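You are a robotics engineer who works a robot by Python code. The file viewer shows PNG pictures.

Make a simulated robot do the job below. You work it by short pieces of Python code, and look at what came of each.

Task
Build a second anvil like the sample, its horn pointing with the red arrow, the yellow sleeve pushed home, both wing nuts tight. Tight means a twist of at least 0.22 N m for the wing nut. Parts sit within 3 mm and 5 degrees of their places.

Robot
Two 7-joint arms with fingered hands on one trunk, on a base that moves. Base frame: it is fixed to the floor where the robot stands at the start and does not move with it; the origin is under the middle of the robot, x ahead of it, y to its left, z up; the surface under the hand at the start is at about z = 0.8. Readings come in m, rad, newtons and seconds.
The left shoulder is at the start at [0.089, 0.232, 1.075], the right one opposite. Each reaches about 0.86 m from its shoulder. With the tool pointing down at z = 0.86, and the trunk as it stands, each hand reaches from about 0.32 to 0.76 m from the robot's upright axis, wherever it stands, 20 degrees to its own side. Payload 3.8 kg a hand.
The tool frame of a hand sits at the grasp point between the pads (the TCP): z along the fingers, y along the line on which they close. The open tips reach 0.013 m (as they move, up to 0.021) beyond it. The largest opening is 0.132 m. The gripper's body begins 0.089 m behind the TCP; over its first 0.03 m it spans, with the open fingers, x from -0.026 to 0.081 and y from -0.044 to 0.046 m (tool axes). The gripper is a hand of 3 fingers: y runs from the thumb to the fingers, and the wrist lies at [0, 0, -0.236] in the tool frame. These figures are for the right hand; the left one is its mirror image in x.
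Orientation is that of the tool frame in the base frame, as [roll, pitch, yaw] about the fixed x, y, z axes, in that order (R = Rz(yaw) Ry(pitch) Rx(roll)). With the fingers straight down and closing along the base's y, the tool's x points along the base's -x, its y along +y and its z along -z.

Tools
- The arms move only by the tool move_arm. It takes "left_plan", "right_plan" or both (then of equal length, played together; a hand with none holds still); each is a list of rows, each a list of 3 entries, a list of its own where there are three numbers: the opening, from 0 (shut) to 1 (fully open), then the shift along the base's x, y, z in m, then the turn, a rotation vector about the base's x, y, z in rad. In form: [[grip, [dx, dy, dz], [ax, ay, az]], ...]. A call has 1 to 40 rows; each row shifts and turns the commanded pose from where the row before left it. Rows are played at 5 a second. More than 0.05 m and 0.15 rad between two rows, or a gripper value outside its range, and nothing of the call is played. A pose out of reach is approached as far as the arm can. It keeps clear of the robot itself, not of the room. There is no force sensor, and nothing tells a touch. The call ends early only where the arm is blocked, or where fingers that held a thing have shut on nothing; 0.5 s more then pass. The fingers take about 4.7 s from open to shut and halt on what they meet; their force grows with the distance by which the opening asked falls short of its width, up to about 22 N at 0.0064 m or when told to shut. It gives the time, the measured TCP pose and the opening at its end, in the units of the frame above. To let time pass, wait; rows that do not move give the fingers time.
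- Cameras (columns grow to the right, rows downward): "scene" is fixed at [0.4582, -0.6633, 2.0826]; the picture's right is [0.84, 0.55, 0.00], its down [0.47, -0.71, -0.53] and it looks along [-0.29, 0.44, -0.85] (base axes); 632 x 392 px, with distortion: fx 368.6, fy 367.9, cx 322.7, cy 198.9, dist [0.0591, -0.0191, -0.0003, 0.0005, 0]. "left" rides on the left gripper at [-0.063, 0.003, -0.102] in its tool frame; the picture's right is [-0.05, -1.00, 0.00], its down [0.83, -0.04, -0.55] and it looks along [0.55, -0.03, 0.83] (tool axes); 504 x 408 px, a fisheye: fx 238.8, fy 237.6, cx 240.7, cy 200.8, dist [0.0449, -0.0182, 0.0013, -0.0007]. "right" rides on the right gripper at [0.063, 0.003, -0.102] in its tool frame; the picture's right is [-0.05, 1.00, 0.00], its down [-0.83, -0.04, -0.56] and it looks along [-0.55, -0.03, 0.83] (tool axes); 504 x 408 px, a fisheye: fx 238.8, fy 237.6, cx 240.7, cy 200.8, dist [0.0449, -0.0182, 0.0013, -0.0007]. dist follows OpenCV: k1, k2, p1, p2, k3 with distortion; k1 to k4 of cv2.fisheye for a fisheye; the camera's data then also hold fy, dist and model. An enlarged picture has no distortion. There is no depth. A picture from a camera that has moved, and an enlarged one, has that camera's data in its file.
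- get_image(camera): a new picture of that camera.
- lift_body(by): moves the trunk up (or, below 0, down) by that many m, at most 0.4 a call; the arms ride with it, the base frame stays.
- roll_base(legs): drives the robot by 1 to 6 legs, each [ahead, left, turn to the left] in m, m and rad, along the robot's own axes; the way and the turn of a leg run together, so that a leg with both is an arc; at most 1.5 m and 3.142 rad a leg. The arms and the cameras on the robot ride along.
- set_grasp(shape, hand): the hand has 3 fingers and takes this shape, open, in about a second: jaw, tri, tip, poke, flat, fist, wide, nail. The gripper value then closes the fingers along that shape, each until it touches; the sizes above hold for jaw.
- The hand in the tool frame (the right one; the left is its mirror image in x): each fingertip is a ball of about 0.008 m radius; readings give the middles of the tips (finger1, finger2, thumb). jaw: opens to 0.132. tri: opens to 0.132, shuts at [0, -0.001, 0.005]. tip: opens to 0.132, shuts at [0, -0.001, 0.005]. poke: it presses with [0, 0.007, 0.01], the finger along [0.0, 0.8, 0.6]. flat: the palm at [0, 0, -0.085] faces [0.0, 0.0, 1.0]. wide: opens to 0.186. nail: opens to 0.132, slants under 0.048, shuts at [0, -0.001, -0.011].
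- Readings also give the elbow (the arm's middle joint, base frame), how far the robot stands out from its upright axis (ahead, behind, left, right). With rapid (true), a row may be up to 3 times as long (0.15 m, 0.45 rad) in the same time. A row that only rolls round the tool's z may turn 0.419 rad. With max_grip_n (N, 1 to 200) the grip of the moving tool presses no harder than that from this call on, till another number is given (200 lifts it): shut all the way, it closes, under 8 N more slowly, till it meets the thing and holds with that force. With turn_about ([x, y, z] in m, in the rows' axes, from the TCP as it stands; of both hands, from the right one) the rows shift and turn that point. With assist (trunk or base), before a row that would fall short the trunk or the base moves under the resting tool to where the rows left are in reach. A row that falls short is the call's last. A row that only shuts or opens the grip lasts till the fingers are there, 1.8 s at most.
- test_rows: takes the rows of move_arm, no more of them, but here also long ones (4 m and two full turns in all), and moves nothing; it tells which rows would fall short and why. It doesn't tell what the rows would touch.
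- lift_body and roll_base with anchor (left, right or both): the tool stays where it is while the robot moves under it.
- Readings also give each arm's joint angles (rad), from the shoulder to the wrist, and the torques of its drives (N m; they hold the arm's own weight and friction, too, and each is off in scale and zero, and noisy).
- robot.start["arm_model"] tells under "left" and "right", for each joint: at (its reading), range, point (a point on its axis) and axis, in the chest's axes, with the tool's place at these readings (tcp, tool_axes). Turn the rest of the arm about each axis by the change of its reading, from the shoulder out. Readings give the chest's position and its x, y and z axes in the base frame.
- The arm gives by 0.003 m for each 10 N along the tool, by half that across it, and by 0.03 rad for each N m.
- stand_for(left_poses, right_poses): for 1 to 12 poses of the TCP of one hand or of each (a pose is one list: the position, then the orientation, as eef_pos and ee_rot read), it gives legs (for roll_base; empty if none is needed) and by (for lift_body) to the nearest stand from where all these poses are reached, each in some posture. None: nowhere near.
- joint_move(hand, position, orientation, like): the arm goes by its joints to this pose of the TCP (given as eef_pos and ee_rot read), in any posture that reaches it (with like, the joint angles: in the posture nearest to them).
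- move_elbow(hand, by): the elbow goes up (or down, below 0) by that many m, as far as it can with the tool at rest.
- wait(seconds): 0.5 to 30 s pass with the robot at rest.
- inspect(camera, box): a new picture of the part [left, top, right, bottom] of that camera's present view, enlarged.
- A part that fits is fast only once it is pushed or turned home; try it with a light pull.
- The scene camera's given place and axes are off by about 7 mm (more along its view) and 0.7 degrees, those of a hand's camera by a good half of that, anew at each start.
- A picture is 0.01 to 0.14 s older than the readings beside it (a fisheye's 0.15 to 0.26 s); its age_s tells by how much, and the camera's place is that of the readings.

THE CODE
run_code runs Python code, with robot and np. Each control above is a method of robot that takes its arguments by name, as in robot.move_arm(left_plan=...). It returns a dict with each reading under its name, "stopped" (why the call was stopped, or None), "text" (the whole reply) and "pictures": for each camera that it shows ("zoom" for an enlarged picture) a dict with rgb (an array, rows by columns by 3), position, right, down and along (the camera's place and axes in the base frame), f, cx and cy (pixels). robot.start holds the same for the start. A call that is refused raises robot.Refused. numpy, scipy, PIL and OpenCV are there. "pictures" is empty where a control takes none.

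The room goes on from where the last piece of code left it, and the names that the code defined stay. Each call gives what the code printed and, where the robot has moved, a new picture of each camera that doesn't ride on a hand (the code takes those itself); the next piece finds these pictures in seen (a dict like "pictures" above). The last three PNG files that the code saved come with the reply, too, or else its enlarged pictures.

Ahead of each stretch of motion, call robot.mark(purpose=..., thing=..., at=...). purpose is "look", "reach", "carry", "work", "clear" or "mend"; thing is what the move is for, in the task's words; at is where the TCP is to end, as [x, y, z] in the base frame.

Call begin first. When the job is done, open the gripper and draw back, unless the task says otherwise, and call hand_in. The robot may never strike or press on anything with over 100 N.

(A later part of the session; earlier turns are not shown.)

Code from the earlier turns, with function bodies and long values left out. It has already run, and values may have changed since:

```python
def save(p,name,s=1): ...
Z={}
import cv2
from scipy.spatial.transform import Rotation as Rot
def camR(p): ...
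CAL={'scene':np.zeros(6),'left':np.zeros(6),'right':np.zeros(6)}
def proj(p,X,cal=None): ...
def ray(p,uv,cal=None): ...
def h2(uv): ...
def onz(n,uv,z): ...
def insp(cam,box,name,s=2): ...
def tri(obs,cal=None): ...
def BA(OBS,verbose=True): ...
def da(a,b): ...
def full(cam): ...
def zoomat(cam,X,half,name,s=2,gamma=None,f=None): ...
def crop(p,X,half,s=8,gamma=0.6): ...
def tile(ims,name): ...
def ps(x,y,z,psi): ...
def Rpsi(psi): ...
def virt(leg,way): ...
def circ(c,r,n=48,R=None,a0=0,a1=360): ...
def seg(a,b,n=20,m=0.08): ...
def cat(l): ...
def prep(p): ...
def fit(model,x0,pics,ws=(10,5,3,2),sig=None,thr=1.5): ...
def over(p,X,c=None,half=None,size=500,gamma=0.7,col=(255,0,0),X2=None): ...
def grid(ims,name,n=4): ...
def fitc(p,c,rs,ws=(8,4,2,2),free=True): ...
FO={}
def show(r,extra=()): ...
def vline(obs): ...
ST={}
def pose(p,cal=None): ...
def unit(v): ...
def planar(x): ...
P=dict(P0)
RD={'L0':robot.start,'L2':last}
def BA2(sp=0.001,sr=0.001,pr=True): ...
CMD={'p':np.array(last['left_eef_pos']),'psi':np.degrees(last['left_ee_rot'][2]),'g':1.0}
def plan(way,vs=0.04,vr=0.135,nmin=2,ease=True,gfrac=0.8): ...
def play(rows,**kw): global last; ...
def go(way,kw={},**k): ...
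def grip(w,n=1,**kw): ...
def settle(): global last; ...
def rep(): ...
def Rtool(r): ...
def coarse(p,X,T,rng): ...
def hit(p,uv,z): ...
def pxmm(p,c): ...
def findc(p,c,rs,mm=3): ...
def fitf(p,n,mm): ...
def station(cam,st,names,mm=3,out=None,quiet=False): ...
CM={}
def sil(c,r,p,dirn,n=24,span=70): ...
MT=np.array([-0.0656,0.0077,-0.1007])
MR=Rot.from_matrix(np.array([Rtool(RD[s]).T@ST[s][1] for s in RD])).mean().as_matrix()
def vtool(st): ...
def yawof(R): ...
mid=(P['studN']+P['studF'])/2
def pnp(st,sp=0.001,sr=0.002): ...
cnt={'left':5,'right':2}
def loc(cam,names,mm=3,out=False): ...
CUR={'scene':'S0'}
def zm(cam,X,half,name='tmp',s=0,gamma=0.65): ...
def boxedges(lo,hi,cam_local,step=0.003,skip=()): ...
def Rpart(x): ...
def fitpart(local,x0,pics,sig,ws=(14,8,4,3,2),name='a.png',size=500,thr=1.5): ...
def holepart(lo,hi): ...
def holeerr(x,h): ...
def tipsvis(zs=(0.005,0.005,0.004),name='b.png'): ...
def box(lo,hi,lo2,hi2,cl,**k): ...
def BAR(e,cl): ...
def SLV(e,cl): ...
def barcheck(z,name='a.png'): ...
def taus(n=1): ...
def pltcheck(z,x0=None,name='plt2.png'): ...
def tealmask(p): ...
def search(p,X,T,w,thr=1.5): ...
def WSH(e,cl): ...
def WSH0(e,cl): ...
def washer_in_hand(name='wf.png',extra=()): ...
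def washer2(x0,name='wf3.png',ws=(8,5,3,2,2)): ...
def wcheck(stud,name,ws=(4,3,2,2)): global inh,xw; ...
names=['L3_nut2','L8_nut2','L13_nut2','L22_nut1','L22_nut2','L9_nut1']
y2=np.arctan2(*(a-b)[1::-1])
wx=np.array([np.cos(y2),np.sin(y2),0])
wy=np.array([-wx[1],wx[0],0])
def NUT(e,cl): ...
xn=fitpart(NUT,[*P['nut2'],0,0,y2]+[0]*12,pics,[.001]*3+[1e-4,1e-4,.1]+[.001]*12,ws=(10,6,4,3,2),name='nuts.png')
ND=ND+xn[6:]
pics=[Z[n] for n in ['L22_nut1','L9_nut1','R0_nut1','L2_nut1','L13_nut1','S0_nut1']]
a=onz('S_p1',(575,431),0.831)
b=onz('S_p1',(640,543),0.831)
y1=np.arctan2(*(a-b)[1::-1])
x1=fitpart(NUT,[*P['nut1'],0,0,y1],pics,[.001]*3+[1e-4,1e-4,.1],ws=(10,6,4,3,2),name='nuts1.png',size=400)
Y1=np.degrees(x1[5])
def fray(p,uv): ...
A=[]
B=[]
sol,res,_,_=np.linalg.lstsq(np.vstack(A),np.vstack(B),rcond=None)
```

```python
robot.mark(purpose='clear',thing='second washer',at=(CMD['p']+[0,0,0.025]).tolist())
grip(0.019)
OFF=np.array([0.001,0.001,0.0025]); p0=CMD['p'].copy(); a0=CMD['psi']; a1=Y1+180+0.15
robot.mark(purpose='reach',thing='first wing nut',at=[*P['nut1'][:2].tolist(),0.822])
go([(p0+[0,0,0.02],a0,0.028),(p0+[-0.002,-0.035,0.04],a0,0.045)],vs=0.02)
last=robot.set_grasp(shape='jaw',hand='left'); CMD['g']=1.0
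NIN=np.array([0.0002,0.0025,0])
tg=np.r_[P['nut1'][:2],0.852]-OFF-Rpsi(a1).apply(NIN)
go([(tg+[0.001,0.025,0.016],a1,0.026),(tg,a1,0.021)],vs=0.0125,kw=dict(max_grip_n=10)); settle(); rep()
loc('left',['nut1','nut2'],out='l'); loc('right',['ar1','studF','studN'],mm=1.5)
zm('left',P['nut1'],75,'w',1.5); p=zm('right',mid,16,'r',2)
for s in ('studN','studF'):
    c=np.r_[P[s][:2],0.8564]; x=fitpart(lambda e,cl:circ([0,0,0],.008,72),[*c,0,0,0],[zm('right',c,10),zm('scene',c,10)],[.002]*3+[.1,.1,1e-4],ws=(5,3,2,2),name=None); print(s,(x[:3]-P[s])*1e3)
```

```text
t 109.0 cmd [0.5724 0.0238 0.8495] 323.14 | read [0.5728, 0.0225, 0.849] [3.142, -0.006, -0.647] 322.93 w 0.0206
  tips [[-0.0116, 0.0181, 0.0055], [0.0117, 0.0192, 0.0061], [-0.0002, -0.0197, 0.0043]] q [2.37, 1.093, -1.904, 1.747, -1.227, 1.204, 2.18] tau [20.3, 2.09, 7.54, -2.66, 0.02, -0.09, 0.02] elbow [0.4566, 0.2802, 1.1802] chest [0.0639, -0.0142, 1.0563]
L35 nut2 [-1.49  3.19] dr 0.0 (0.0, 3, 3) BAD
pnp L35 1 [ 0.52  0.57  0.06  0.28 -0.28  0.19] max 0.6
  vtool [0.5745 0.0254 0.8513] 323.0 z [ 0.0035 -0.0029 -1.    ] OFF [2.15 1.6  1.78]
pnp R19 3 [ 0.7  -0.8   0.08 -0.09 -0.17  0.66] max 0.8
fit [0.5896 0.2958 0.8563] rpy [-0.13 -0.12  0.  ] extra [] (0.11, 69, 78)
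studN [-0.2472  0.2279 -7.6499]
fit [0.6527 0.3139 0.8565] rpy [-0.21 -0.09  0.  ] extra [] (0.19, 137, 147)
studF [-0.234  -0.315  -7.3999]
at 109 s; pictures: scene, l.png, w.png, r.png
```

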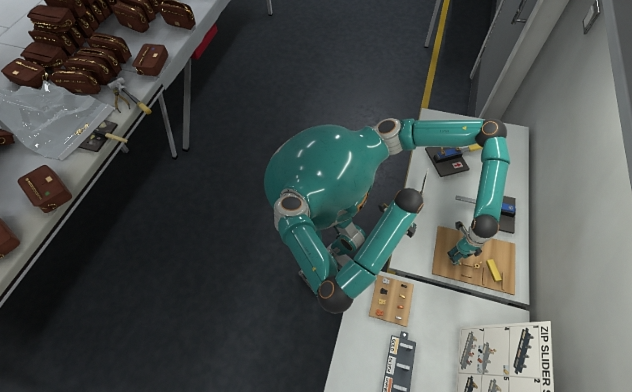

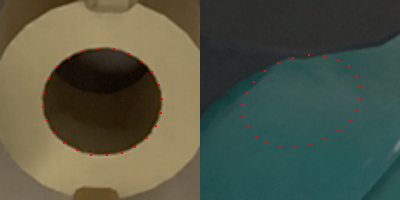

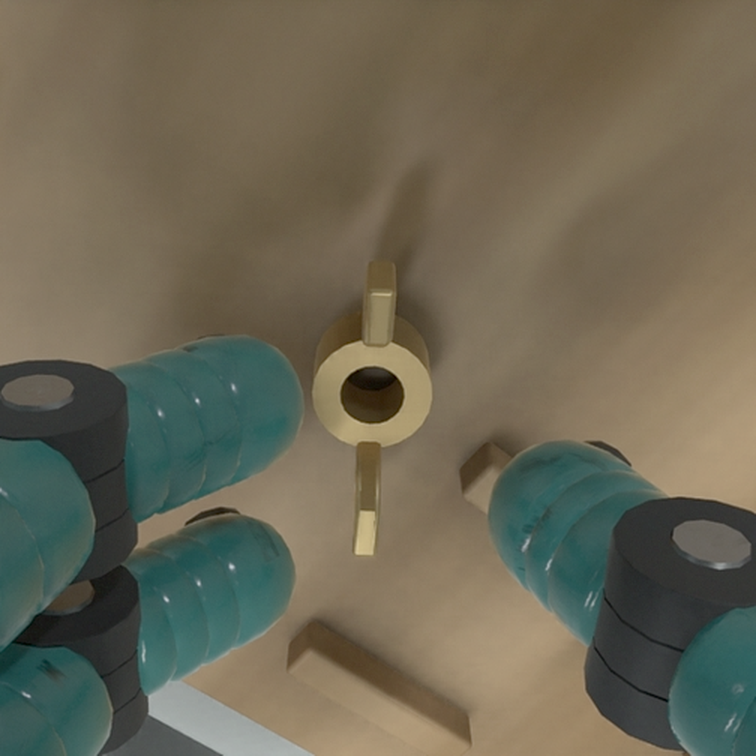

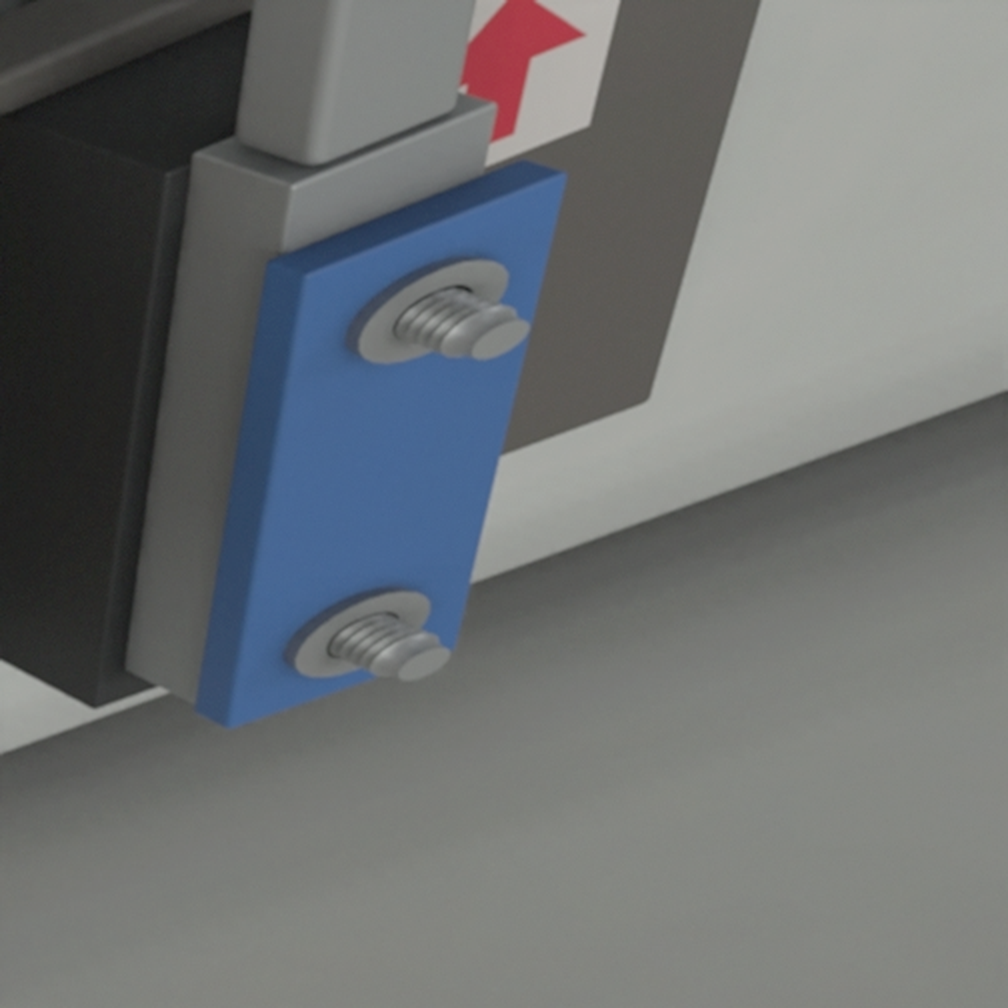

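```python
t,R=vtool(CUR['left']); print(R.T@(P['nut1']-t)); d=P['nut1']-t-R@np.array([0.0002,0.002,0]); d[2]=0
p0=CMD['p']+d
go([(p0-[0,0,0.01],CMD['psi']),(np.r_[p0[:2],0.8212],CMD['psi'])],vs=0.007); settle(); rep()
loc('left',['nut1']); t,R=vtool(CUR['left']); print(R.T@(P['nut1']-t))
grip(0,max_grip_n=10); settle(); rep()
zm('left',P['nut1'],75,'w',2); zm('scene',P['nut1'],14,'s',1.5);
```

```text
[-0.0005  0.0037  0.031 ]
t 110.9 cmd [0.5709 0.0228 0.8212] 323.14 | read [0.5724, 0.0216, 0.822] [3.14, -0.006, -0.647] 322.93 w 0.021
  tips [[-0.0116, 0.0181, 0.0055], [0.013, 0.0175, 0.0055], [-0.0002, -0.0197, 0.0043]] q [2.323, 1.072, -1.916, 1.751, -1.265, 1.154, 2.199] tau [18.57, 1.68, 6.54, -2.85, -0.11, 0.02, 0.0] elbow [0.4635, 0.2788, 1.1706] chest [0.0637, -0.0142, 1.0563]
pnp L36 1 [ 0.4   0.12  0.17  0.03 -0.2   0.08] max 0.4
  vtool [0.5733 0.0236 0.8236] 323.04 z [ 0.003  -0.0049 -1.    ] OFF [2.35 0.89 2.43]
[-0.0004  0.0015  0.0034]
t 112.8 cmd [0.5709 0.0228 0.8212] 323.14 | read [0.5718, 0.0217, 0.8217] [3.142, -0.006, -0.647] 322.93 w 0.0072
  tips [[-0.0116, 0.0106, 0.0053], [0.0118, 0.0097, 0.0051], [0.0003, -0.0118, 0.0031]] q [2.323, 1.072, -1.918, 1.751, -1.267, 1.154, 2.201] tau [19.21, 1.55, 7.05, -2.17, 0.18, -0.14, 0.01] elbow [0.4635, 0.2788, 1.1706] chest [0.0639, -0.0141, 1.0563]
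at 113 s; pictures: scene, w.png, s.png
```

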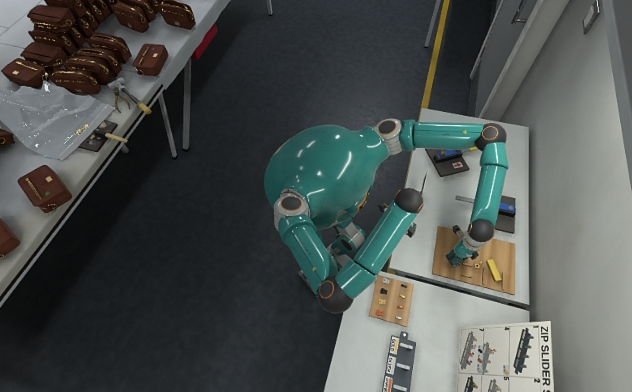

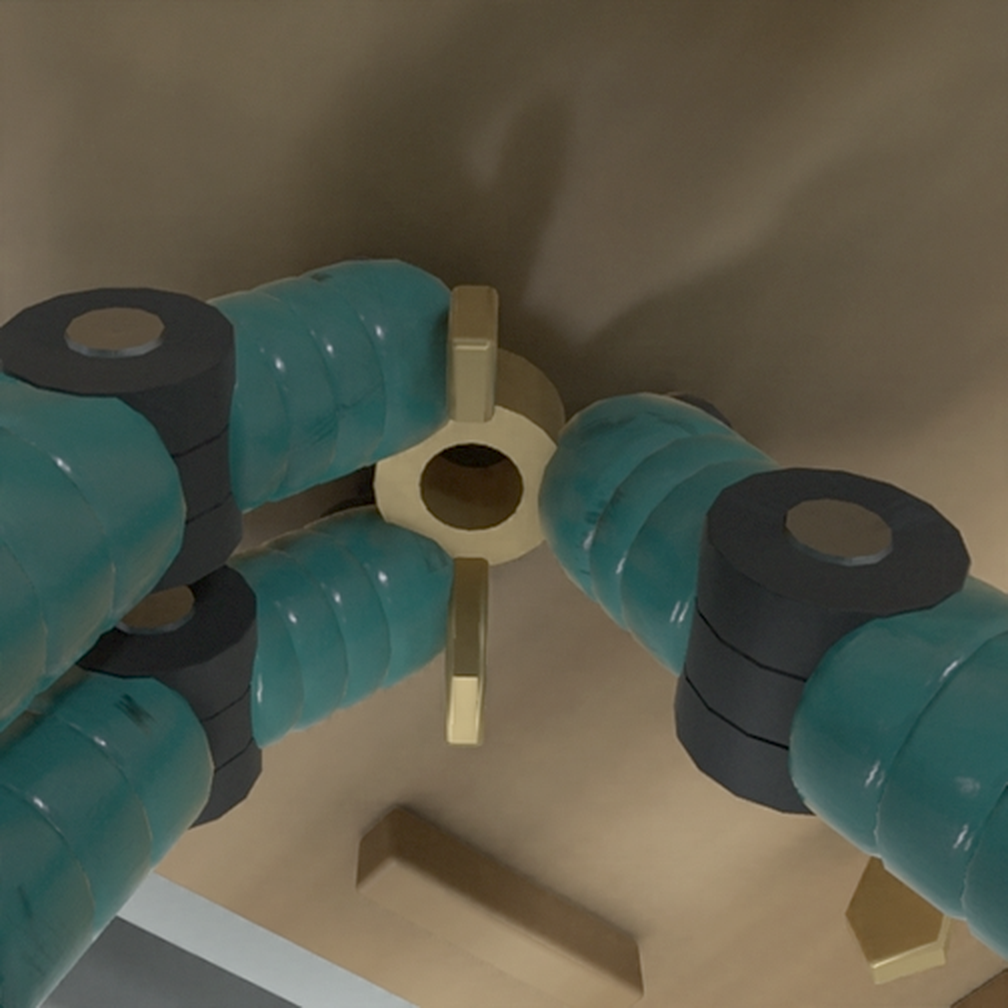

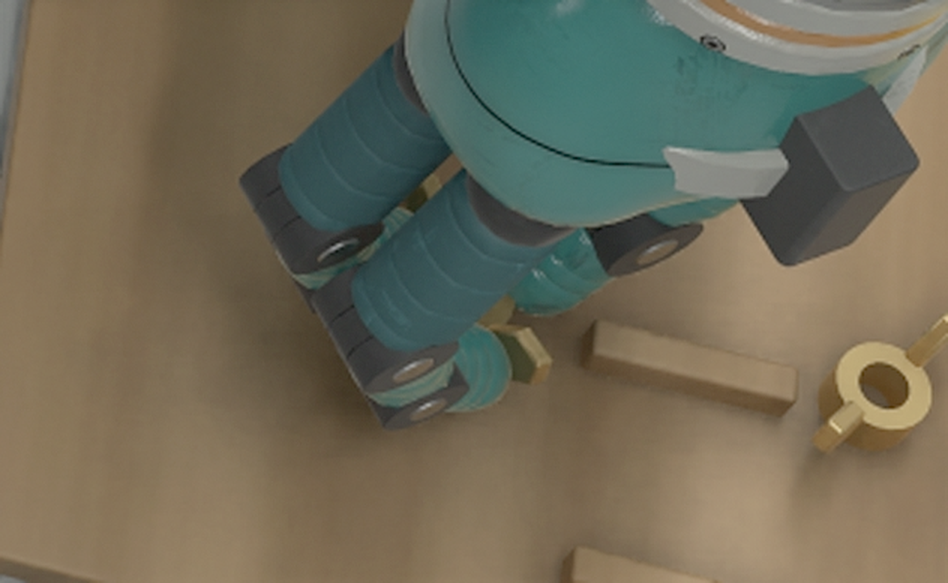

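```python
robot.mark(purpose='carry',thing='first wing nut',at=[*P['studF'][:2].tolist(),0.873])
play([[0,[0,0,0.005],[0,0,0]],[0,[0,0,0.01],[0,0,0]],[0,[0,0,0.005],[0,0,0]]]); settle(); rep()
def nomloc():
    st='L'+str(cnt['left']); cnt['left']+=1; f=full('left'); Z[st+'_full']=f; ST[st]=pose(f,CAL); CUR['left']=st
nomloc()
def nutfit(c,yaw,cams=('left',),name='n.png',ws=(10,6,4,3,2),sig=(.003,.003,.002,.1,.1,.2),tilt=(0,0),size=560):
    pics=[zm(k,np.array(c)+[0,0,0.002],{'left':52,'right':10,'scene':9}[k]) for k in cams]
    x=fitpart(NUT,[*c,*tilt,np.radians(yaw)],pics,sig,ws=ws,name=name,size=size)
    t,R=vtool(CUR['left']); inh=R.T@(x[:3]-t); print('  in hand',(inh*1e3).round(2),'axis in hand',np.degrees(R.T@Rpart(x)[:,2])[:2].round(2),'axis world',np.degrees(Rpart(x)[:2,2]).round(2)); return x,inh
t,R=vtool(CUR['left']); xn,inh=nutfit(t+R@[0,0.0035,0.0034],CMD['psi'],('left',),ws=(16,10,6,4,3,2),size=800)
```

```text
t 114.4 cmd [0.5709 0.0228 0.8412] 323.14 | read [0.572, 0.0221, 0.8419] [3.142, -0.006, -0.647] 322.93 w 0.0071
  tips [[-0.0116, 0.0106, 0.0053], [0.0119, 0.0107, 0.0048], [0.0002, -0.0107, 0.0038]] q [2.36, 1.08, -1.92, 1.751, -1.236, 1.178, 2.189] tau [20.17, 1.78, 7.58, -2.61, 0.0, -0.1, 0.01] elbow [0.4608, 0.28, 1.181] chest [0.0647, -0.0138, 1.0575]
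fit [0.5695 0.0203 0.8397] rpy [  2.73   0.77 324.69] extra [] (0.54, 103, 148)
  in hand [-0.59  4.17  3.  ] axis in hand [1.15 2.76] axis world [-0.95 -2.67]
at 114 s; pictures: scene, n.png
```

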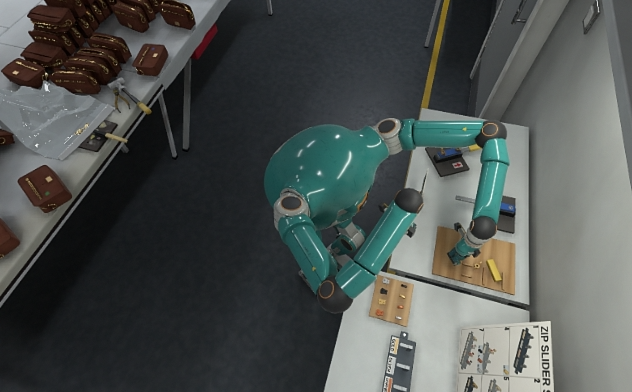

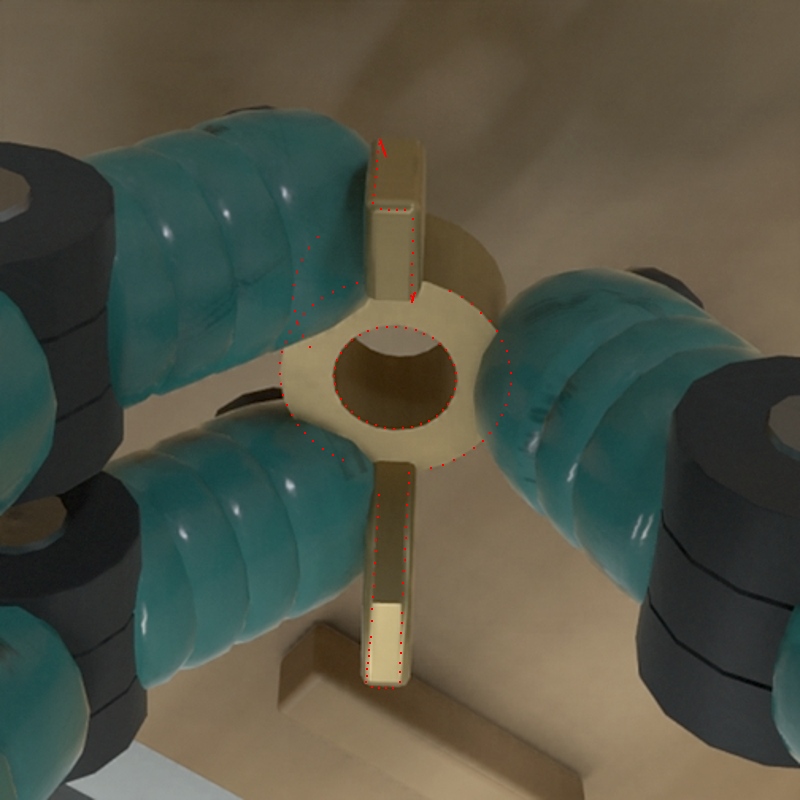

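```python
NUT_side=NUT
def NUT(e,cl):
    rt,rb,th,r1,z1,r2,z2,r3,z3,r4,z4,r5=ND
    az=np.degrees(np.arctan2(cl[1],cl[0])); el=np.arctan2(cl[2],np.hypot(*cl[:2])); o=[]
    sh=0.0103/np.tan(el)/0.0084
    if sh<0.95:
        a=np.degrees(np.arccos(sh))*0.8; o.append(circ([0,0,-.0103],.0042,16,None,az+180-a,az+180+a))
    if abs(np.sin(np.radians(az)))>0.25: return cat(o+[NUT_side(e,cl)])
    o+=[circ([0,0,0],.0042,40),circ([0,0,0],rt,30,None,20,160),circ([0,0,0],rt,30,None,200,340),circ([0,0,-.0103],rb,12,None,az+20,az+70),circ([0,0,-.0103],rb,12,None,az-70,az-20)]
    s=np.sign(cl[0])
    for k in (1,-1):
        o+=[seg([-s*r4,k*.00165,z4-.001],[-s*(r3-.0005),k*.00165,z3-.001],6),seg([s*(r2-.0008),k*.00165,z2],[s*(r3-.0008),k*.00165,z3],6)]
    return cat(o)
xn,inh=nutfit(xn[:3],np.degrees(xn[5]),('left',),ws=(10,6,4,3,2),size=800,name='n2.png')
```

```text
fit [0.5699 0.02   0.8389] rpy [  2.    -1.44 324.36] extra [] (0.4, 107, 118)
  in hand [-0.09  4.17  3.78] axis in hand [-1.09  2.09] axis world [-2.33 -0.79]
at 114 s; pictures: n2.png
```

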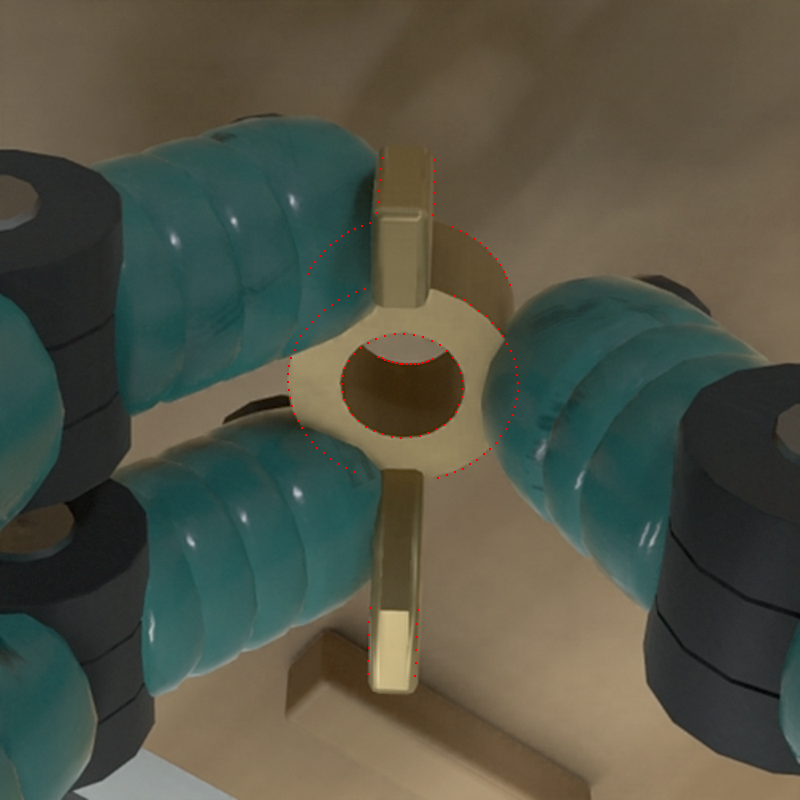

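```python
def addtilt(rows,deg_x,deg_y=0,idx=None):
    psi=CMD['psi']; idx=list(range(len(rows))) if idx is None else list(idx); out=[]
    for i,r in enumerate(rows):
        Rz=Rot.from_rotvec(r[2])
        if i in idx: Rz=Rz*Rot.from_rotvec(Rpsi(psi).apply(np.radians([deg_x,deg_y,0]))/len(idx))
        psi+=np.degrees(r[2][2]); out.append([r[0],r[1],Rz.as_rotvec().tolist()])
    return out
OFF=np.array([0.0008,0.0008,0.0023]); a0=CMD['psi']; a1=405; p0=CMD['p'].copy()
tg=P['studF']+[0,0,0.003]-OFF-Rpsi(a1).apply([-0.0002,0.0043,0.0138])
rows=plan([(p0+[0.003,0.01,0.02],a0+3),([0.61,0.17,0.892],a0+45),(tg+[-0.006,-0.02,0.014],a1-2),(tg+[0,0,0.003],a1)],vs=0.028)
rows=addtilt(rows,-2.1,0,range(1,len(rows)-2)); TILT=[-2.1,0]
rows+=[[0,[0,0,-0.0015],[0,0,0]]]*2
print(robot.test_rows(left_plan=rows)['text']); play(rows); print(last['text'].split('\n')[18:20]); settle(); rep()
def nutcheck(stud,name='n.png',lf=None,cams=('left','right','scene'),ws=(8,5,3,2,2)):
    global xn,inh
    other='studN' if stud=='studF' else 'studF'
    loc('left',lf or [other,'ar1','ar2','ar3','ar4'],out='l'); loc('right',['ar1','ar2',other],mm=1.5,out='r')
    t,R=vtool(CUR['left']); xn,inh=nutfit(t+R@inh,CMD['psi']+1.2,cams,name,ws=ws)
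    e=xn[:3]-Rpart(xn)[:,2]*0.0103-P[stud]; print('bottom err',(e*1e3).round(2)); return e
e=nutcheck('studF','n3.png')
```

```text
every row is in reach
left fingertips at the last pose, as now bent (base frame): [[0.649, 0.299, 0.874], [0.666, 0.316, 0.874], [0.642, 0.323, 0.874]]
['trunk travel left (down, up): [-0.358, 0.123]', 'robot x, y, heading: [0.0181, -0.0029, -0.248]']
t 118.3 cmd [0.6492 0.3166 0.8784] 405.0 | read [0.6484, 0.3161, 0.8802] [3.104, -0.003, 0.783] 44.86 w 0.0071
  tips [[-0.0116, 0.0106, 0.0053], [0.0119, 0.0107, 0.0048], [0.0002, -0.0107, 0.0038]] q [2.435, 1.627, -2.115, 1.501, -1.196, 1.306, 2.827] tau [14.41, -3.05, 7.79, -2.81, 0.06, -0.13, 0.0] elbow [0.3677, 0.4305, 1.1735] chest [0.0647, -0.0138, 1.057]
pnp L38 5 [ 0.36 -0.11  0.76 -0.92 -0.88 -0.87] max 0.8
  vtool [0.648  0.3167 0.8804] 44.89 z [ 0.0284 -0.0256 -0.9993] OFF [-1.2   0.18  1.98]
pnp R20 3 [ 0.62 -0.96  0.16  0.31  0.33 -0.03] max 1.0
fit [0.6509 0.3136 0.877 ] rpy [ -0.03  -0.8  406.76] extra [] (0.37, 225, 267)
  in hand [-0.13  4.13  3.55] axis in hand [-0.69  2.18] axis world [-0.57 -0.57]
bottom err [-1.88 -0.44  2.79]
at 118 s; pictures: scene, l.png, r.png
```

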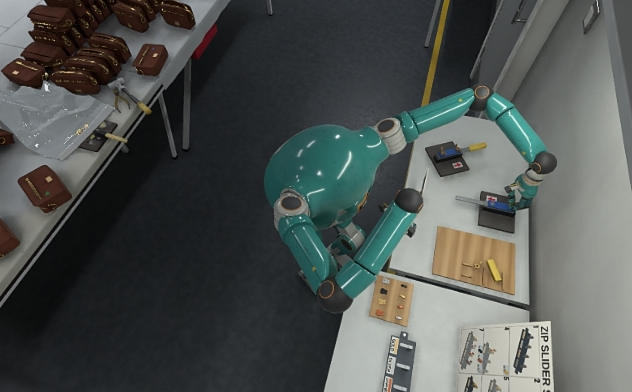

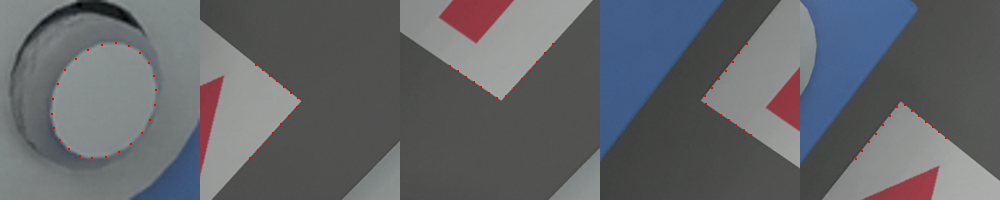

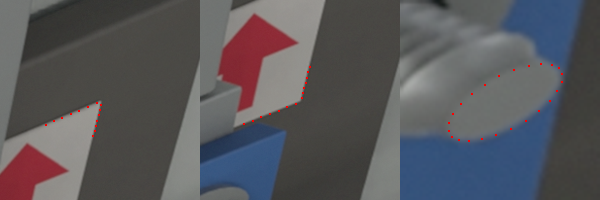

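```python
_grid=grid
def grid(ims,name,n=4):
    ims=[i.crop(((i.width-i.height)//2,0,(i.width+i.height)//2,i.height)) if i.width>i.height and len(ims)>2 else i for i in ims]
    _grid(ims,name,n)
go([(CMD['p']-[e[0],e[1],0.0018],CMD['psi'])],vs=0.002,ease=False); settle(); rep()
e=nutcheck('studF','n4.png')
```

```text
t 119.4 cmd [0.6511 0.317  0.8766] 405.0 | read [0.6502, 0.3159, 0.8775] [3.104, -0.003, 0.783] 44.86 w 0.0071
  tips [[-0.0116, 0.0106, 0.0053], [0.0119, 0.0107, 0.0048], [0.0002, -0.0107, 0.0038]] q [2.428, 1.62, -2.115, 1.492, -1.192, 1.3, 2.822] tau [14.5, -2.52, 7.73, -2.7, 0.04, -0.12, 0.02] elbow [0.3695, 0.4265, 1.1703] chest [0.0648, -0.0138, 1.057]
pnp L39 5 [ 0.55 -0.14  0.32 -0.76 -0.48  0.22] max 0.6
  vtool [0.6499 0.317  0.8791] 44.98 z [ 0.0312 -0.0255 -0.9992] OFF [-1.18 -0.03  2.46]
pnp R21 3 [ 0.49 -0.84  0.14  0.21  0.24 -0.03] max 0.8
fit [0.653  0.314  0.8754] rpy [  0.1   -1.13 406.93] extra [] (0.48, 200, 270)
  in hand [0.03 4.17 3.9 ] axis in hand [-0.9   2.43] axis world [-0.7 -0.9]
bottom err [ 0.21 -0.07  1.13]
at 119 s; pictures: scene, l.png, r.png, n4.png
```

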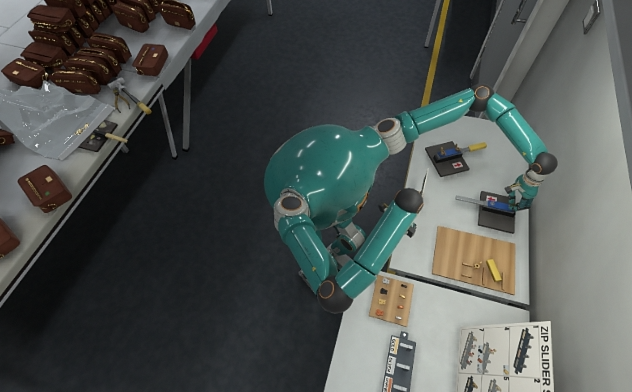

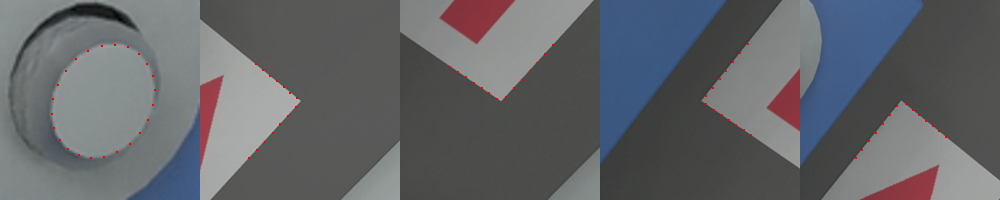

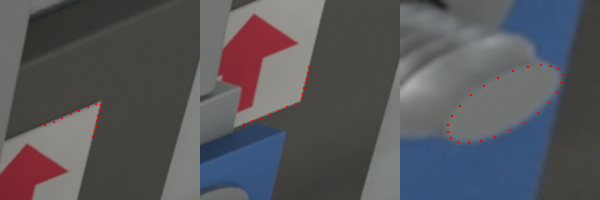

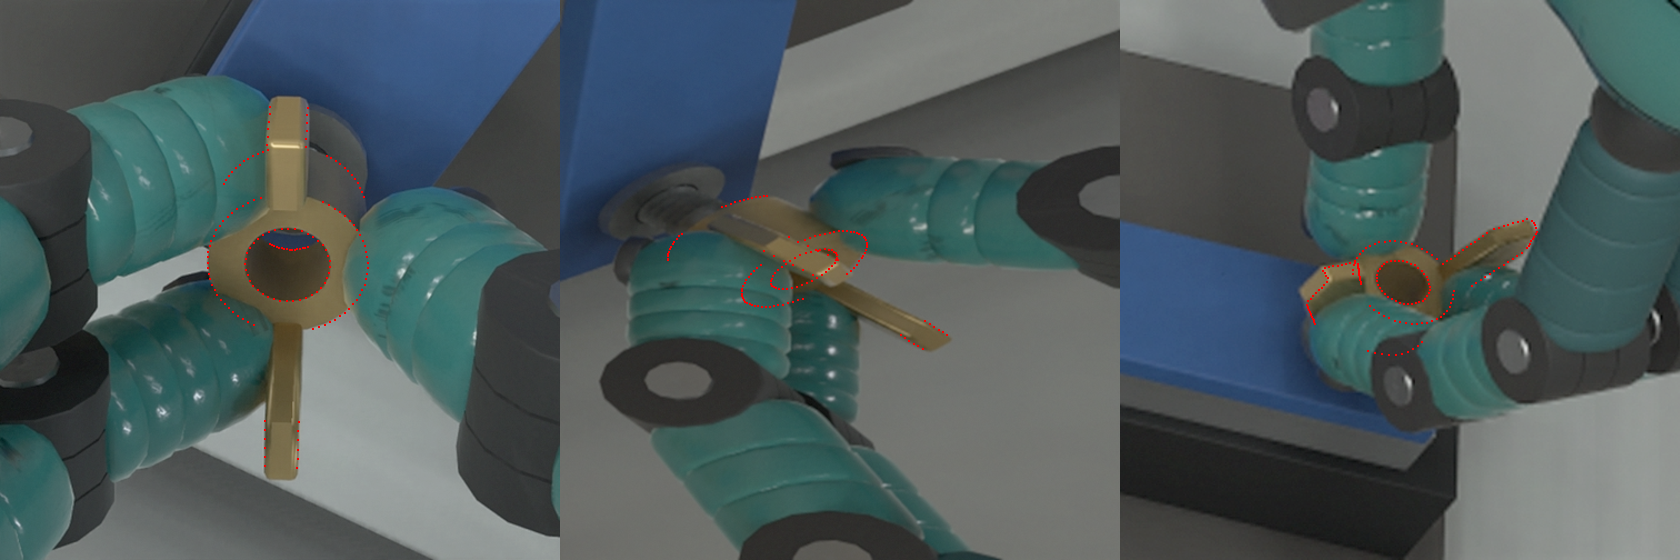

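```python
go([(CMD['p']-[e[0]*0.5,e[1]*0.5,0.0045],CMD['psi'])],vs=0.0012,ease=False); settle(); rep()
e=nutcheck('studF','n5.png')
```

```text
t 120.9 cmd [0.651  0.317  0.8721] 405.0 | read [0.6501, 0.3164, 0.8756] [3.102, -0.003, 0.783] 44.86 w 0.0071
  tips [[-0.0116, 0.0106, 0.0053], [0.012, 0.0095, 0.0055], [-0.0001, -0.012, 0.0043]] q [2.419, 1.62, -2.115, 1.492, -1.192, 1.292, 2.822] tau [12.65, -3.06, 6.73, -2.2, 0.19, -0.28, 0.02] elbow [0.3667, 0.4286, 1.1702] chest [0.0644, -0.0138, 1.0571]
pnp L40 5 [-0.39 -1.6   1.14 -0.99  0.56 -0.39] max 1.6
  vtool [0.6499 0.3171 0.8758] 44.93 z [ 0.0318 -0.0269 -0.9991] OFF [-1.03  0.01  3.64]
pnp R22 3 [ 0.33 -0.79 -0.11  0.42  0.46 -0.01] max 0.8
fit [0.653  0.3141 0.8726] rpy [ -0.13  -1.08 406.8 ] extra [] (0.45, 216, 268)
  in hand [0.07 4.07 3.39] axis in hand [-0.88  2.28] axis world [-0.83 -0.7 ]
bottom err [ 0.22  0.07 -1.68]
at 121 s; pictures: scene, l.png, r.png, n5.png
```

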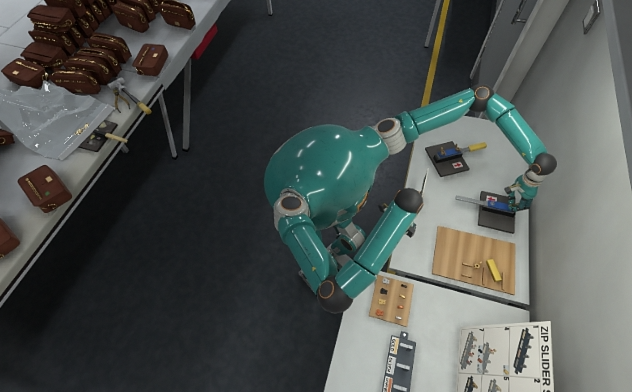

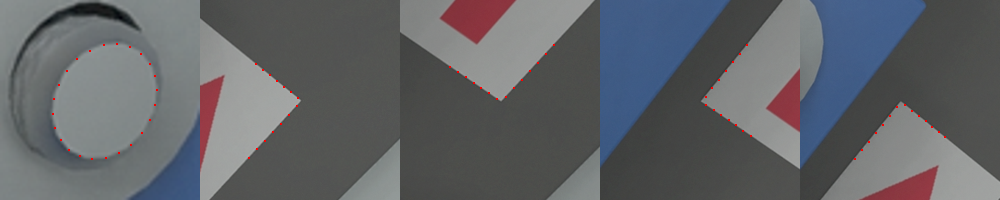

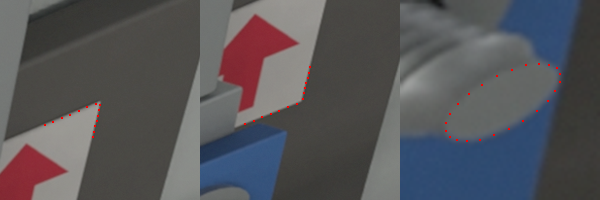

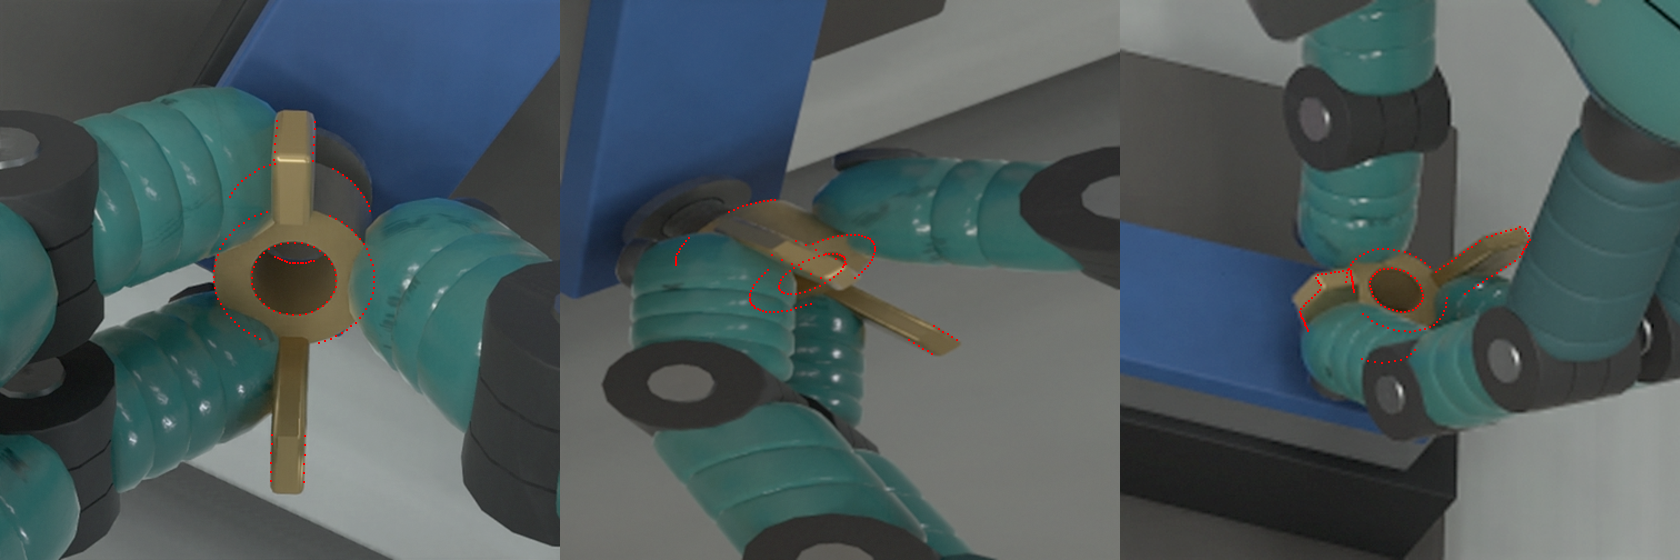

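```python
def turnrows(deg,off,g=0,step=0.148,pitch=0.00125):
    n=int(np.ceil(abs(np.radians(deg))/step)); a=CMD['psi']; rows=[]
    for i in range(n):
        b=a+deg/n; d=Rpsi(a).apply(off)-Rpsi(b).apply(off); d[2]=pitch*deg/n/360
        rows.append([g,d.tolist(),[0,0,float(np.radians(deg/n))]]); a=b
    return rows
robot.mark(purpose='work',thing='first wing nut',at=[*P['studF'][:2].tolist(),0.868])
NO=np.array([0,0.0031,0])
print(robot.test_rows(left_plan=turnrows(-325,NO))['text'])
play(turnrows(-118,NO)); rep(); settle(); rep()
e=nutcheck('studF','n6.png')
```

```text
every row is in reach
left fingertips at the last pose, as now bent (base frame): [[0.659, 0.301, 0.868], [0.663, 0.325, 0.868], [0.639, 0.317, 0.868]]
t 124.3 cmd [0.6561 0.3158 0.8717] 287.0 | read [0.6561, 0.3138, 0.873] [3.1, -0.005, -1.28] 286.66 w 0.0076
  tips [[-0.0121, 0.0125, 0.0047], [0.012, 0.0095, 0.0055], [0.0009, -0.0107, 0.0031]] q [2.299, 1.562, -1.983, 1.388, -1.169, 1.386, 0.724] tau [13.78, -1.13, 6.95, -3.63, -0.49, -0.33, -0.05] elbow [0.3873, 0.4165, 1.1614] chest [0.0634, -0.0142, 1.057]
t 124.8 cmd [0.6561 0.3158 0.8717] 287.0 | read [0.6561, 0.3138, 0.873] [3.101, -0.004, -1.281] 286.6 w 0.0076
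  tips [[-0.0121, 0.0125, 0.0047], [0.012, 0.0095, 0.0055], [0.0009, -0.0107, 0.0031]] q [2.299, 1.56, -1.983, 1.386, -1.169, 1.388, 0.721] tau [14.42, -0.81, 6.92, -3.26, -0.47, -0.51, -0.02] elbow [0.3871, 0.4165, 1.1602] chest [0.0635, -0.0142, 1.057]
pnp L41 5 [-1.71 -0.18 -0.15 -0.45 -0.35 -1.03] max 1.7
  vtool [0.6577 0.3151 0.8754] 286.64 z [-0.0375 -0.016  -0.9992] OFF [ 1.54 -0.68  3.63]
pnp R23 3 [ 0.3  -1.05 -0.01  0.38  0.26  0.12] max 1.0
fit [0.653  0.3141 0.8722] rpy [  0.32  -1.36 293.02] extra [] (0.39, 203, 254)
  in hand [-0.45  4.63  3.39] axis in hand [-1.06  2.79] axis world [-0.82  1.13]
bottom err [ 0.23 -0.26 -2.08]
at 125 s; pictures: scene, l.png, r.png, n6.png
```

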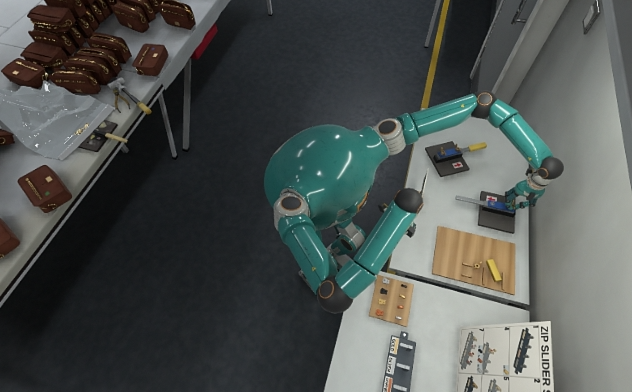

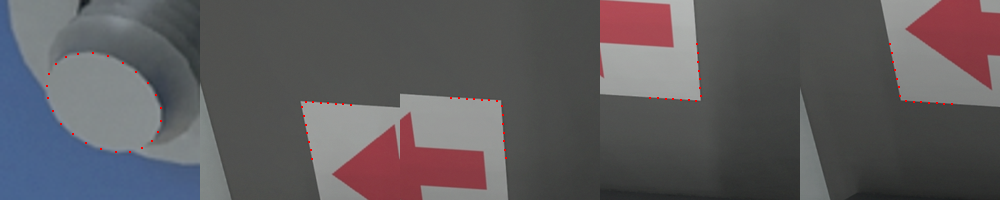

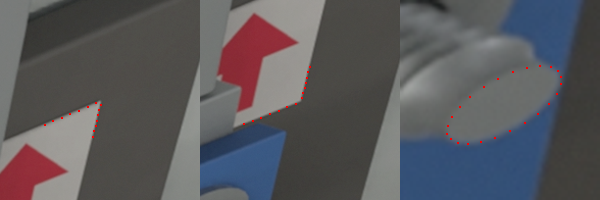

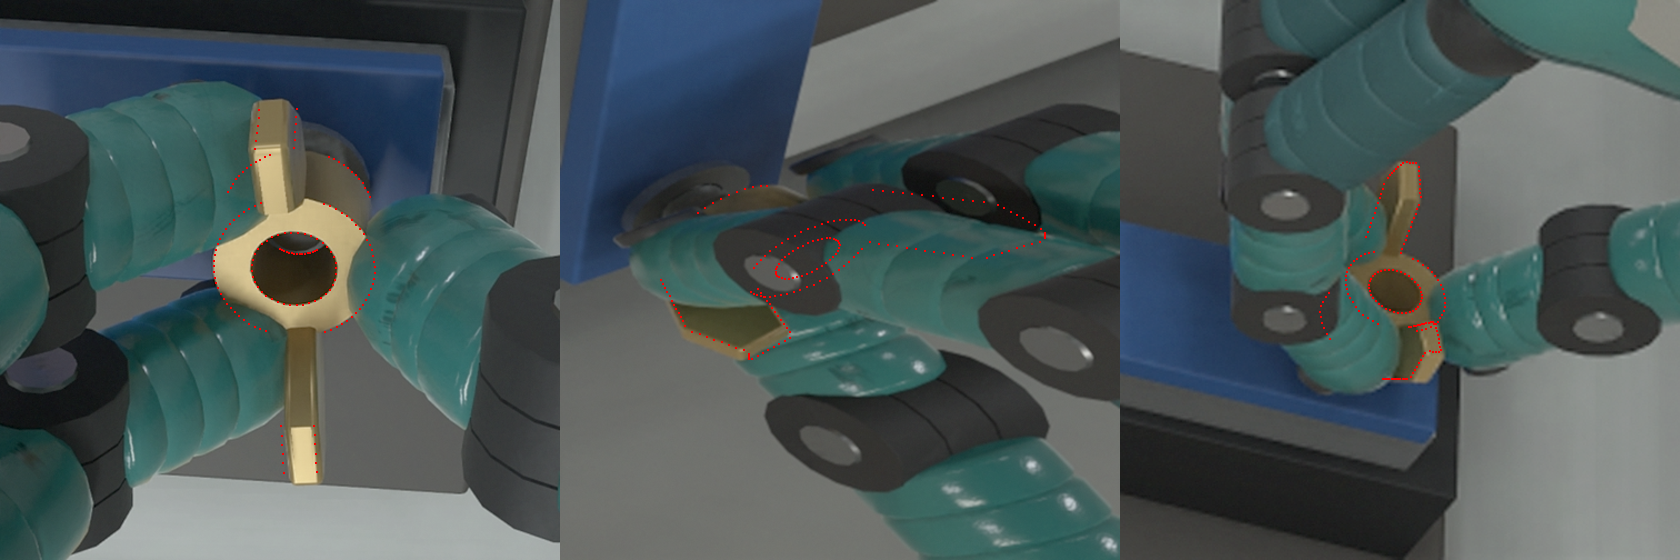

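```python
play(turnrows(-207,NO)); rep(); settle(); rep()
f=full('left'); save(f,'left.png',2)
def nutfixed(stud,z0,yaw0,cams=('right','scene'),name='nf.png',rng=30):
    """nut on the stud: search heading, then fit height and heading"""
    c=np.r_[P[stud][:2],z0]; pics=[zm(k,c+[0,0,0.002],{'left':56,'right':10,'scene':9}[k]) for k in cams]
    best=[]
    for dy in np.arange(-rng,rng+1,2):
        sc=0; x=np.r_[c,0,0,np.radians(yaw0+dy)]; R=Rpart(x)
        for p in pics:
            X,T=NUT_side([],R.T@(pose(p)[0]-c)); k=np.hypot(X[:,0],X[:,1])>0.009; X=X[k]@R.T+c; U,n,ok=search(p,X,T[k]@R.T,4,2.5)
            sc+=(np.exp(-(np.linalg.norm(U-proj(p,X),axis=1)/3)**2)*ok).sum()
        best.append((sc,yaw0+dy))
    y=max(best)[1]
    x=fitpart(NUT,[*c,0,0,np.radians(y)],pics,[.0003,.0003,.002,.01,.01,.1],ws=(6,4,3,2,2),name=name,size=560)
    print('  gap to washer %.2f mm, heading %.1f'%((x[2]-0.0103-0.8564)*1e3,np.degrees(x[5]))); return x
loc('right',['ar1','ar2','studN'],mm=1.5)
xn=nutfixed('studF',0.8715,CMD['psi']+8)
```

```text
t 130.2 cmd [0.6501 0.3154 0.871 ] 80.0 | read [0.6503, 0.3154, 0.8729] [3.106, 0.0, 1.387] 79.47 w 0.0065
  tips [[-0.0125, 0.0112, 0.0047], [0.0122, 0.0091, 0.0047], [0.0005, -0.0126, 0.0037]] q [2.194, 1.646, -1.808, 1.513, -1.288, 1.37, -2.808] tau [13.02, -0.59, 7.82, -2.48, -0.05, -0.42, 0.02] elbow [0.3728, 0.4356, 1.1513] chest [0.065, -0.0146, 1.0559]
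t 130.7 cmd [0.6501 0.3154 0.871 ] 80.0 | read [0.6503, 0.3155, 0.8729] [3.105, -0.001, 1.392] 79.76 w 0.0064
  tips [[-0.0125, 0.0112, 0.0047], [0.0122, 0.0091, 0.0047], [0.0005, -0.0126, 0.0037]] q [2.194, 1.646, -1.808, 1.513, -1.288, 1.37, -2.805] tau [13.7, -0.07, 7.61, -2.47, -0.11, -0.46, 0.03] elbow [0.3728, 0.4356, 1.1513] chest [0.065, -0.0145, 1.0559]
pnp R24 3 [ 0.31 -0.81 -0.03  0.36  0.39  0.05] max 0.8
fit [0.653  0.3141 0.8714] rpy [-0.42  0.03 87.55] extra [] (0.35, 142, 177)
  gap to washer 4.70 mm, heading 87.6
at 131 s; pictures: scene, left.png, nf.png
```

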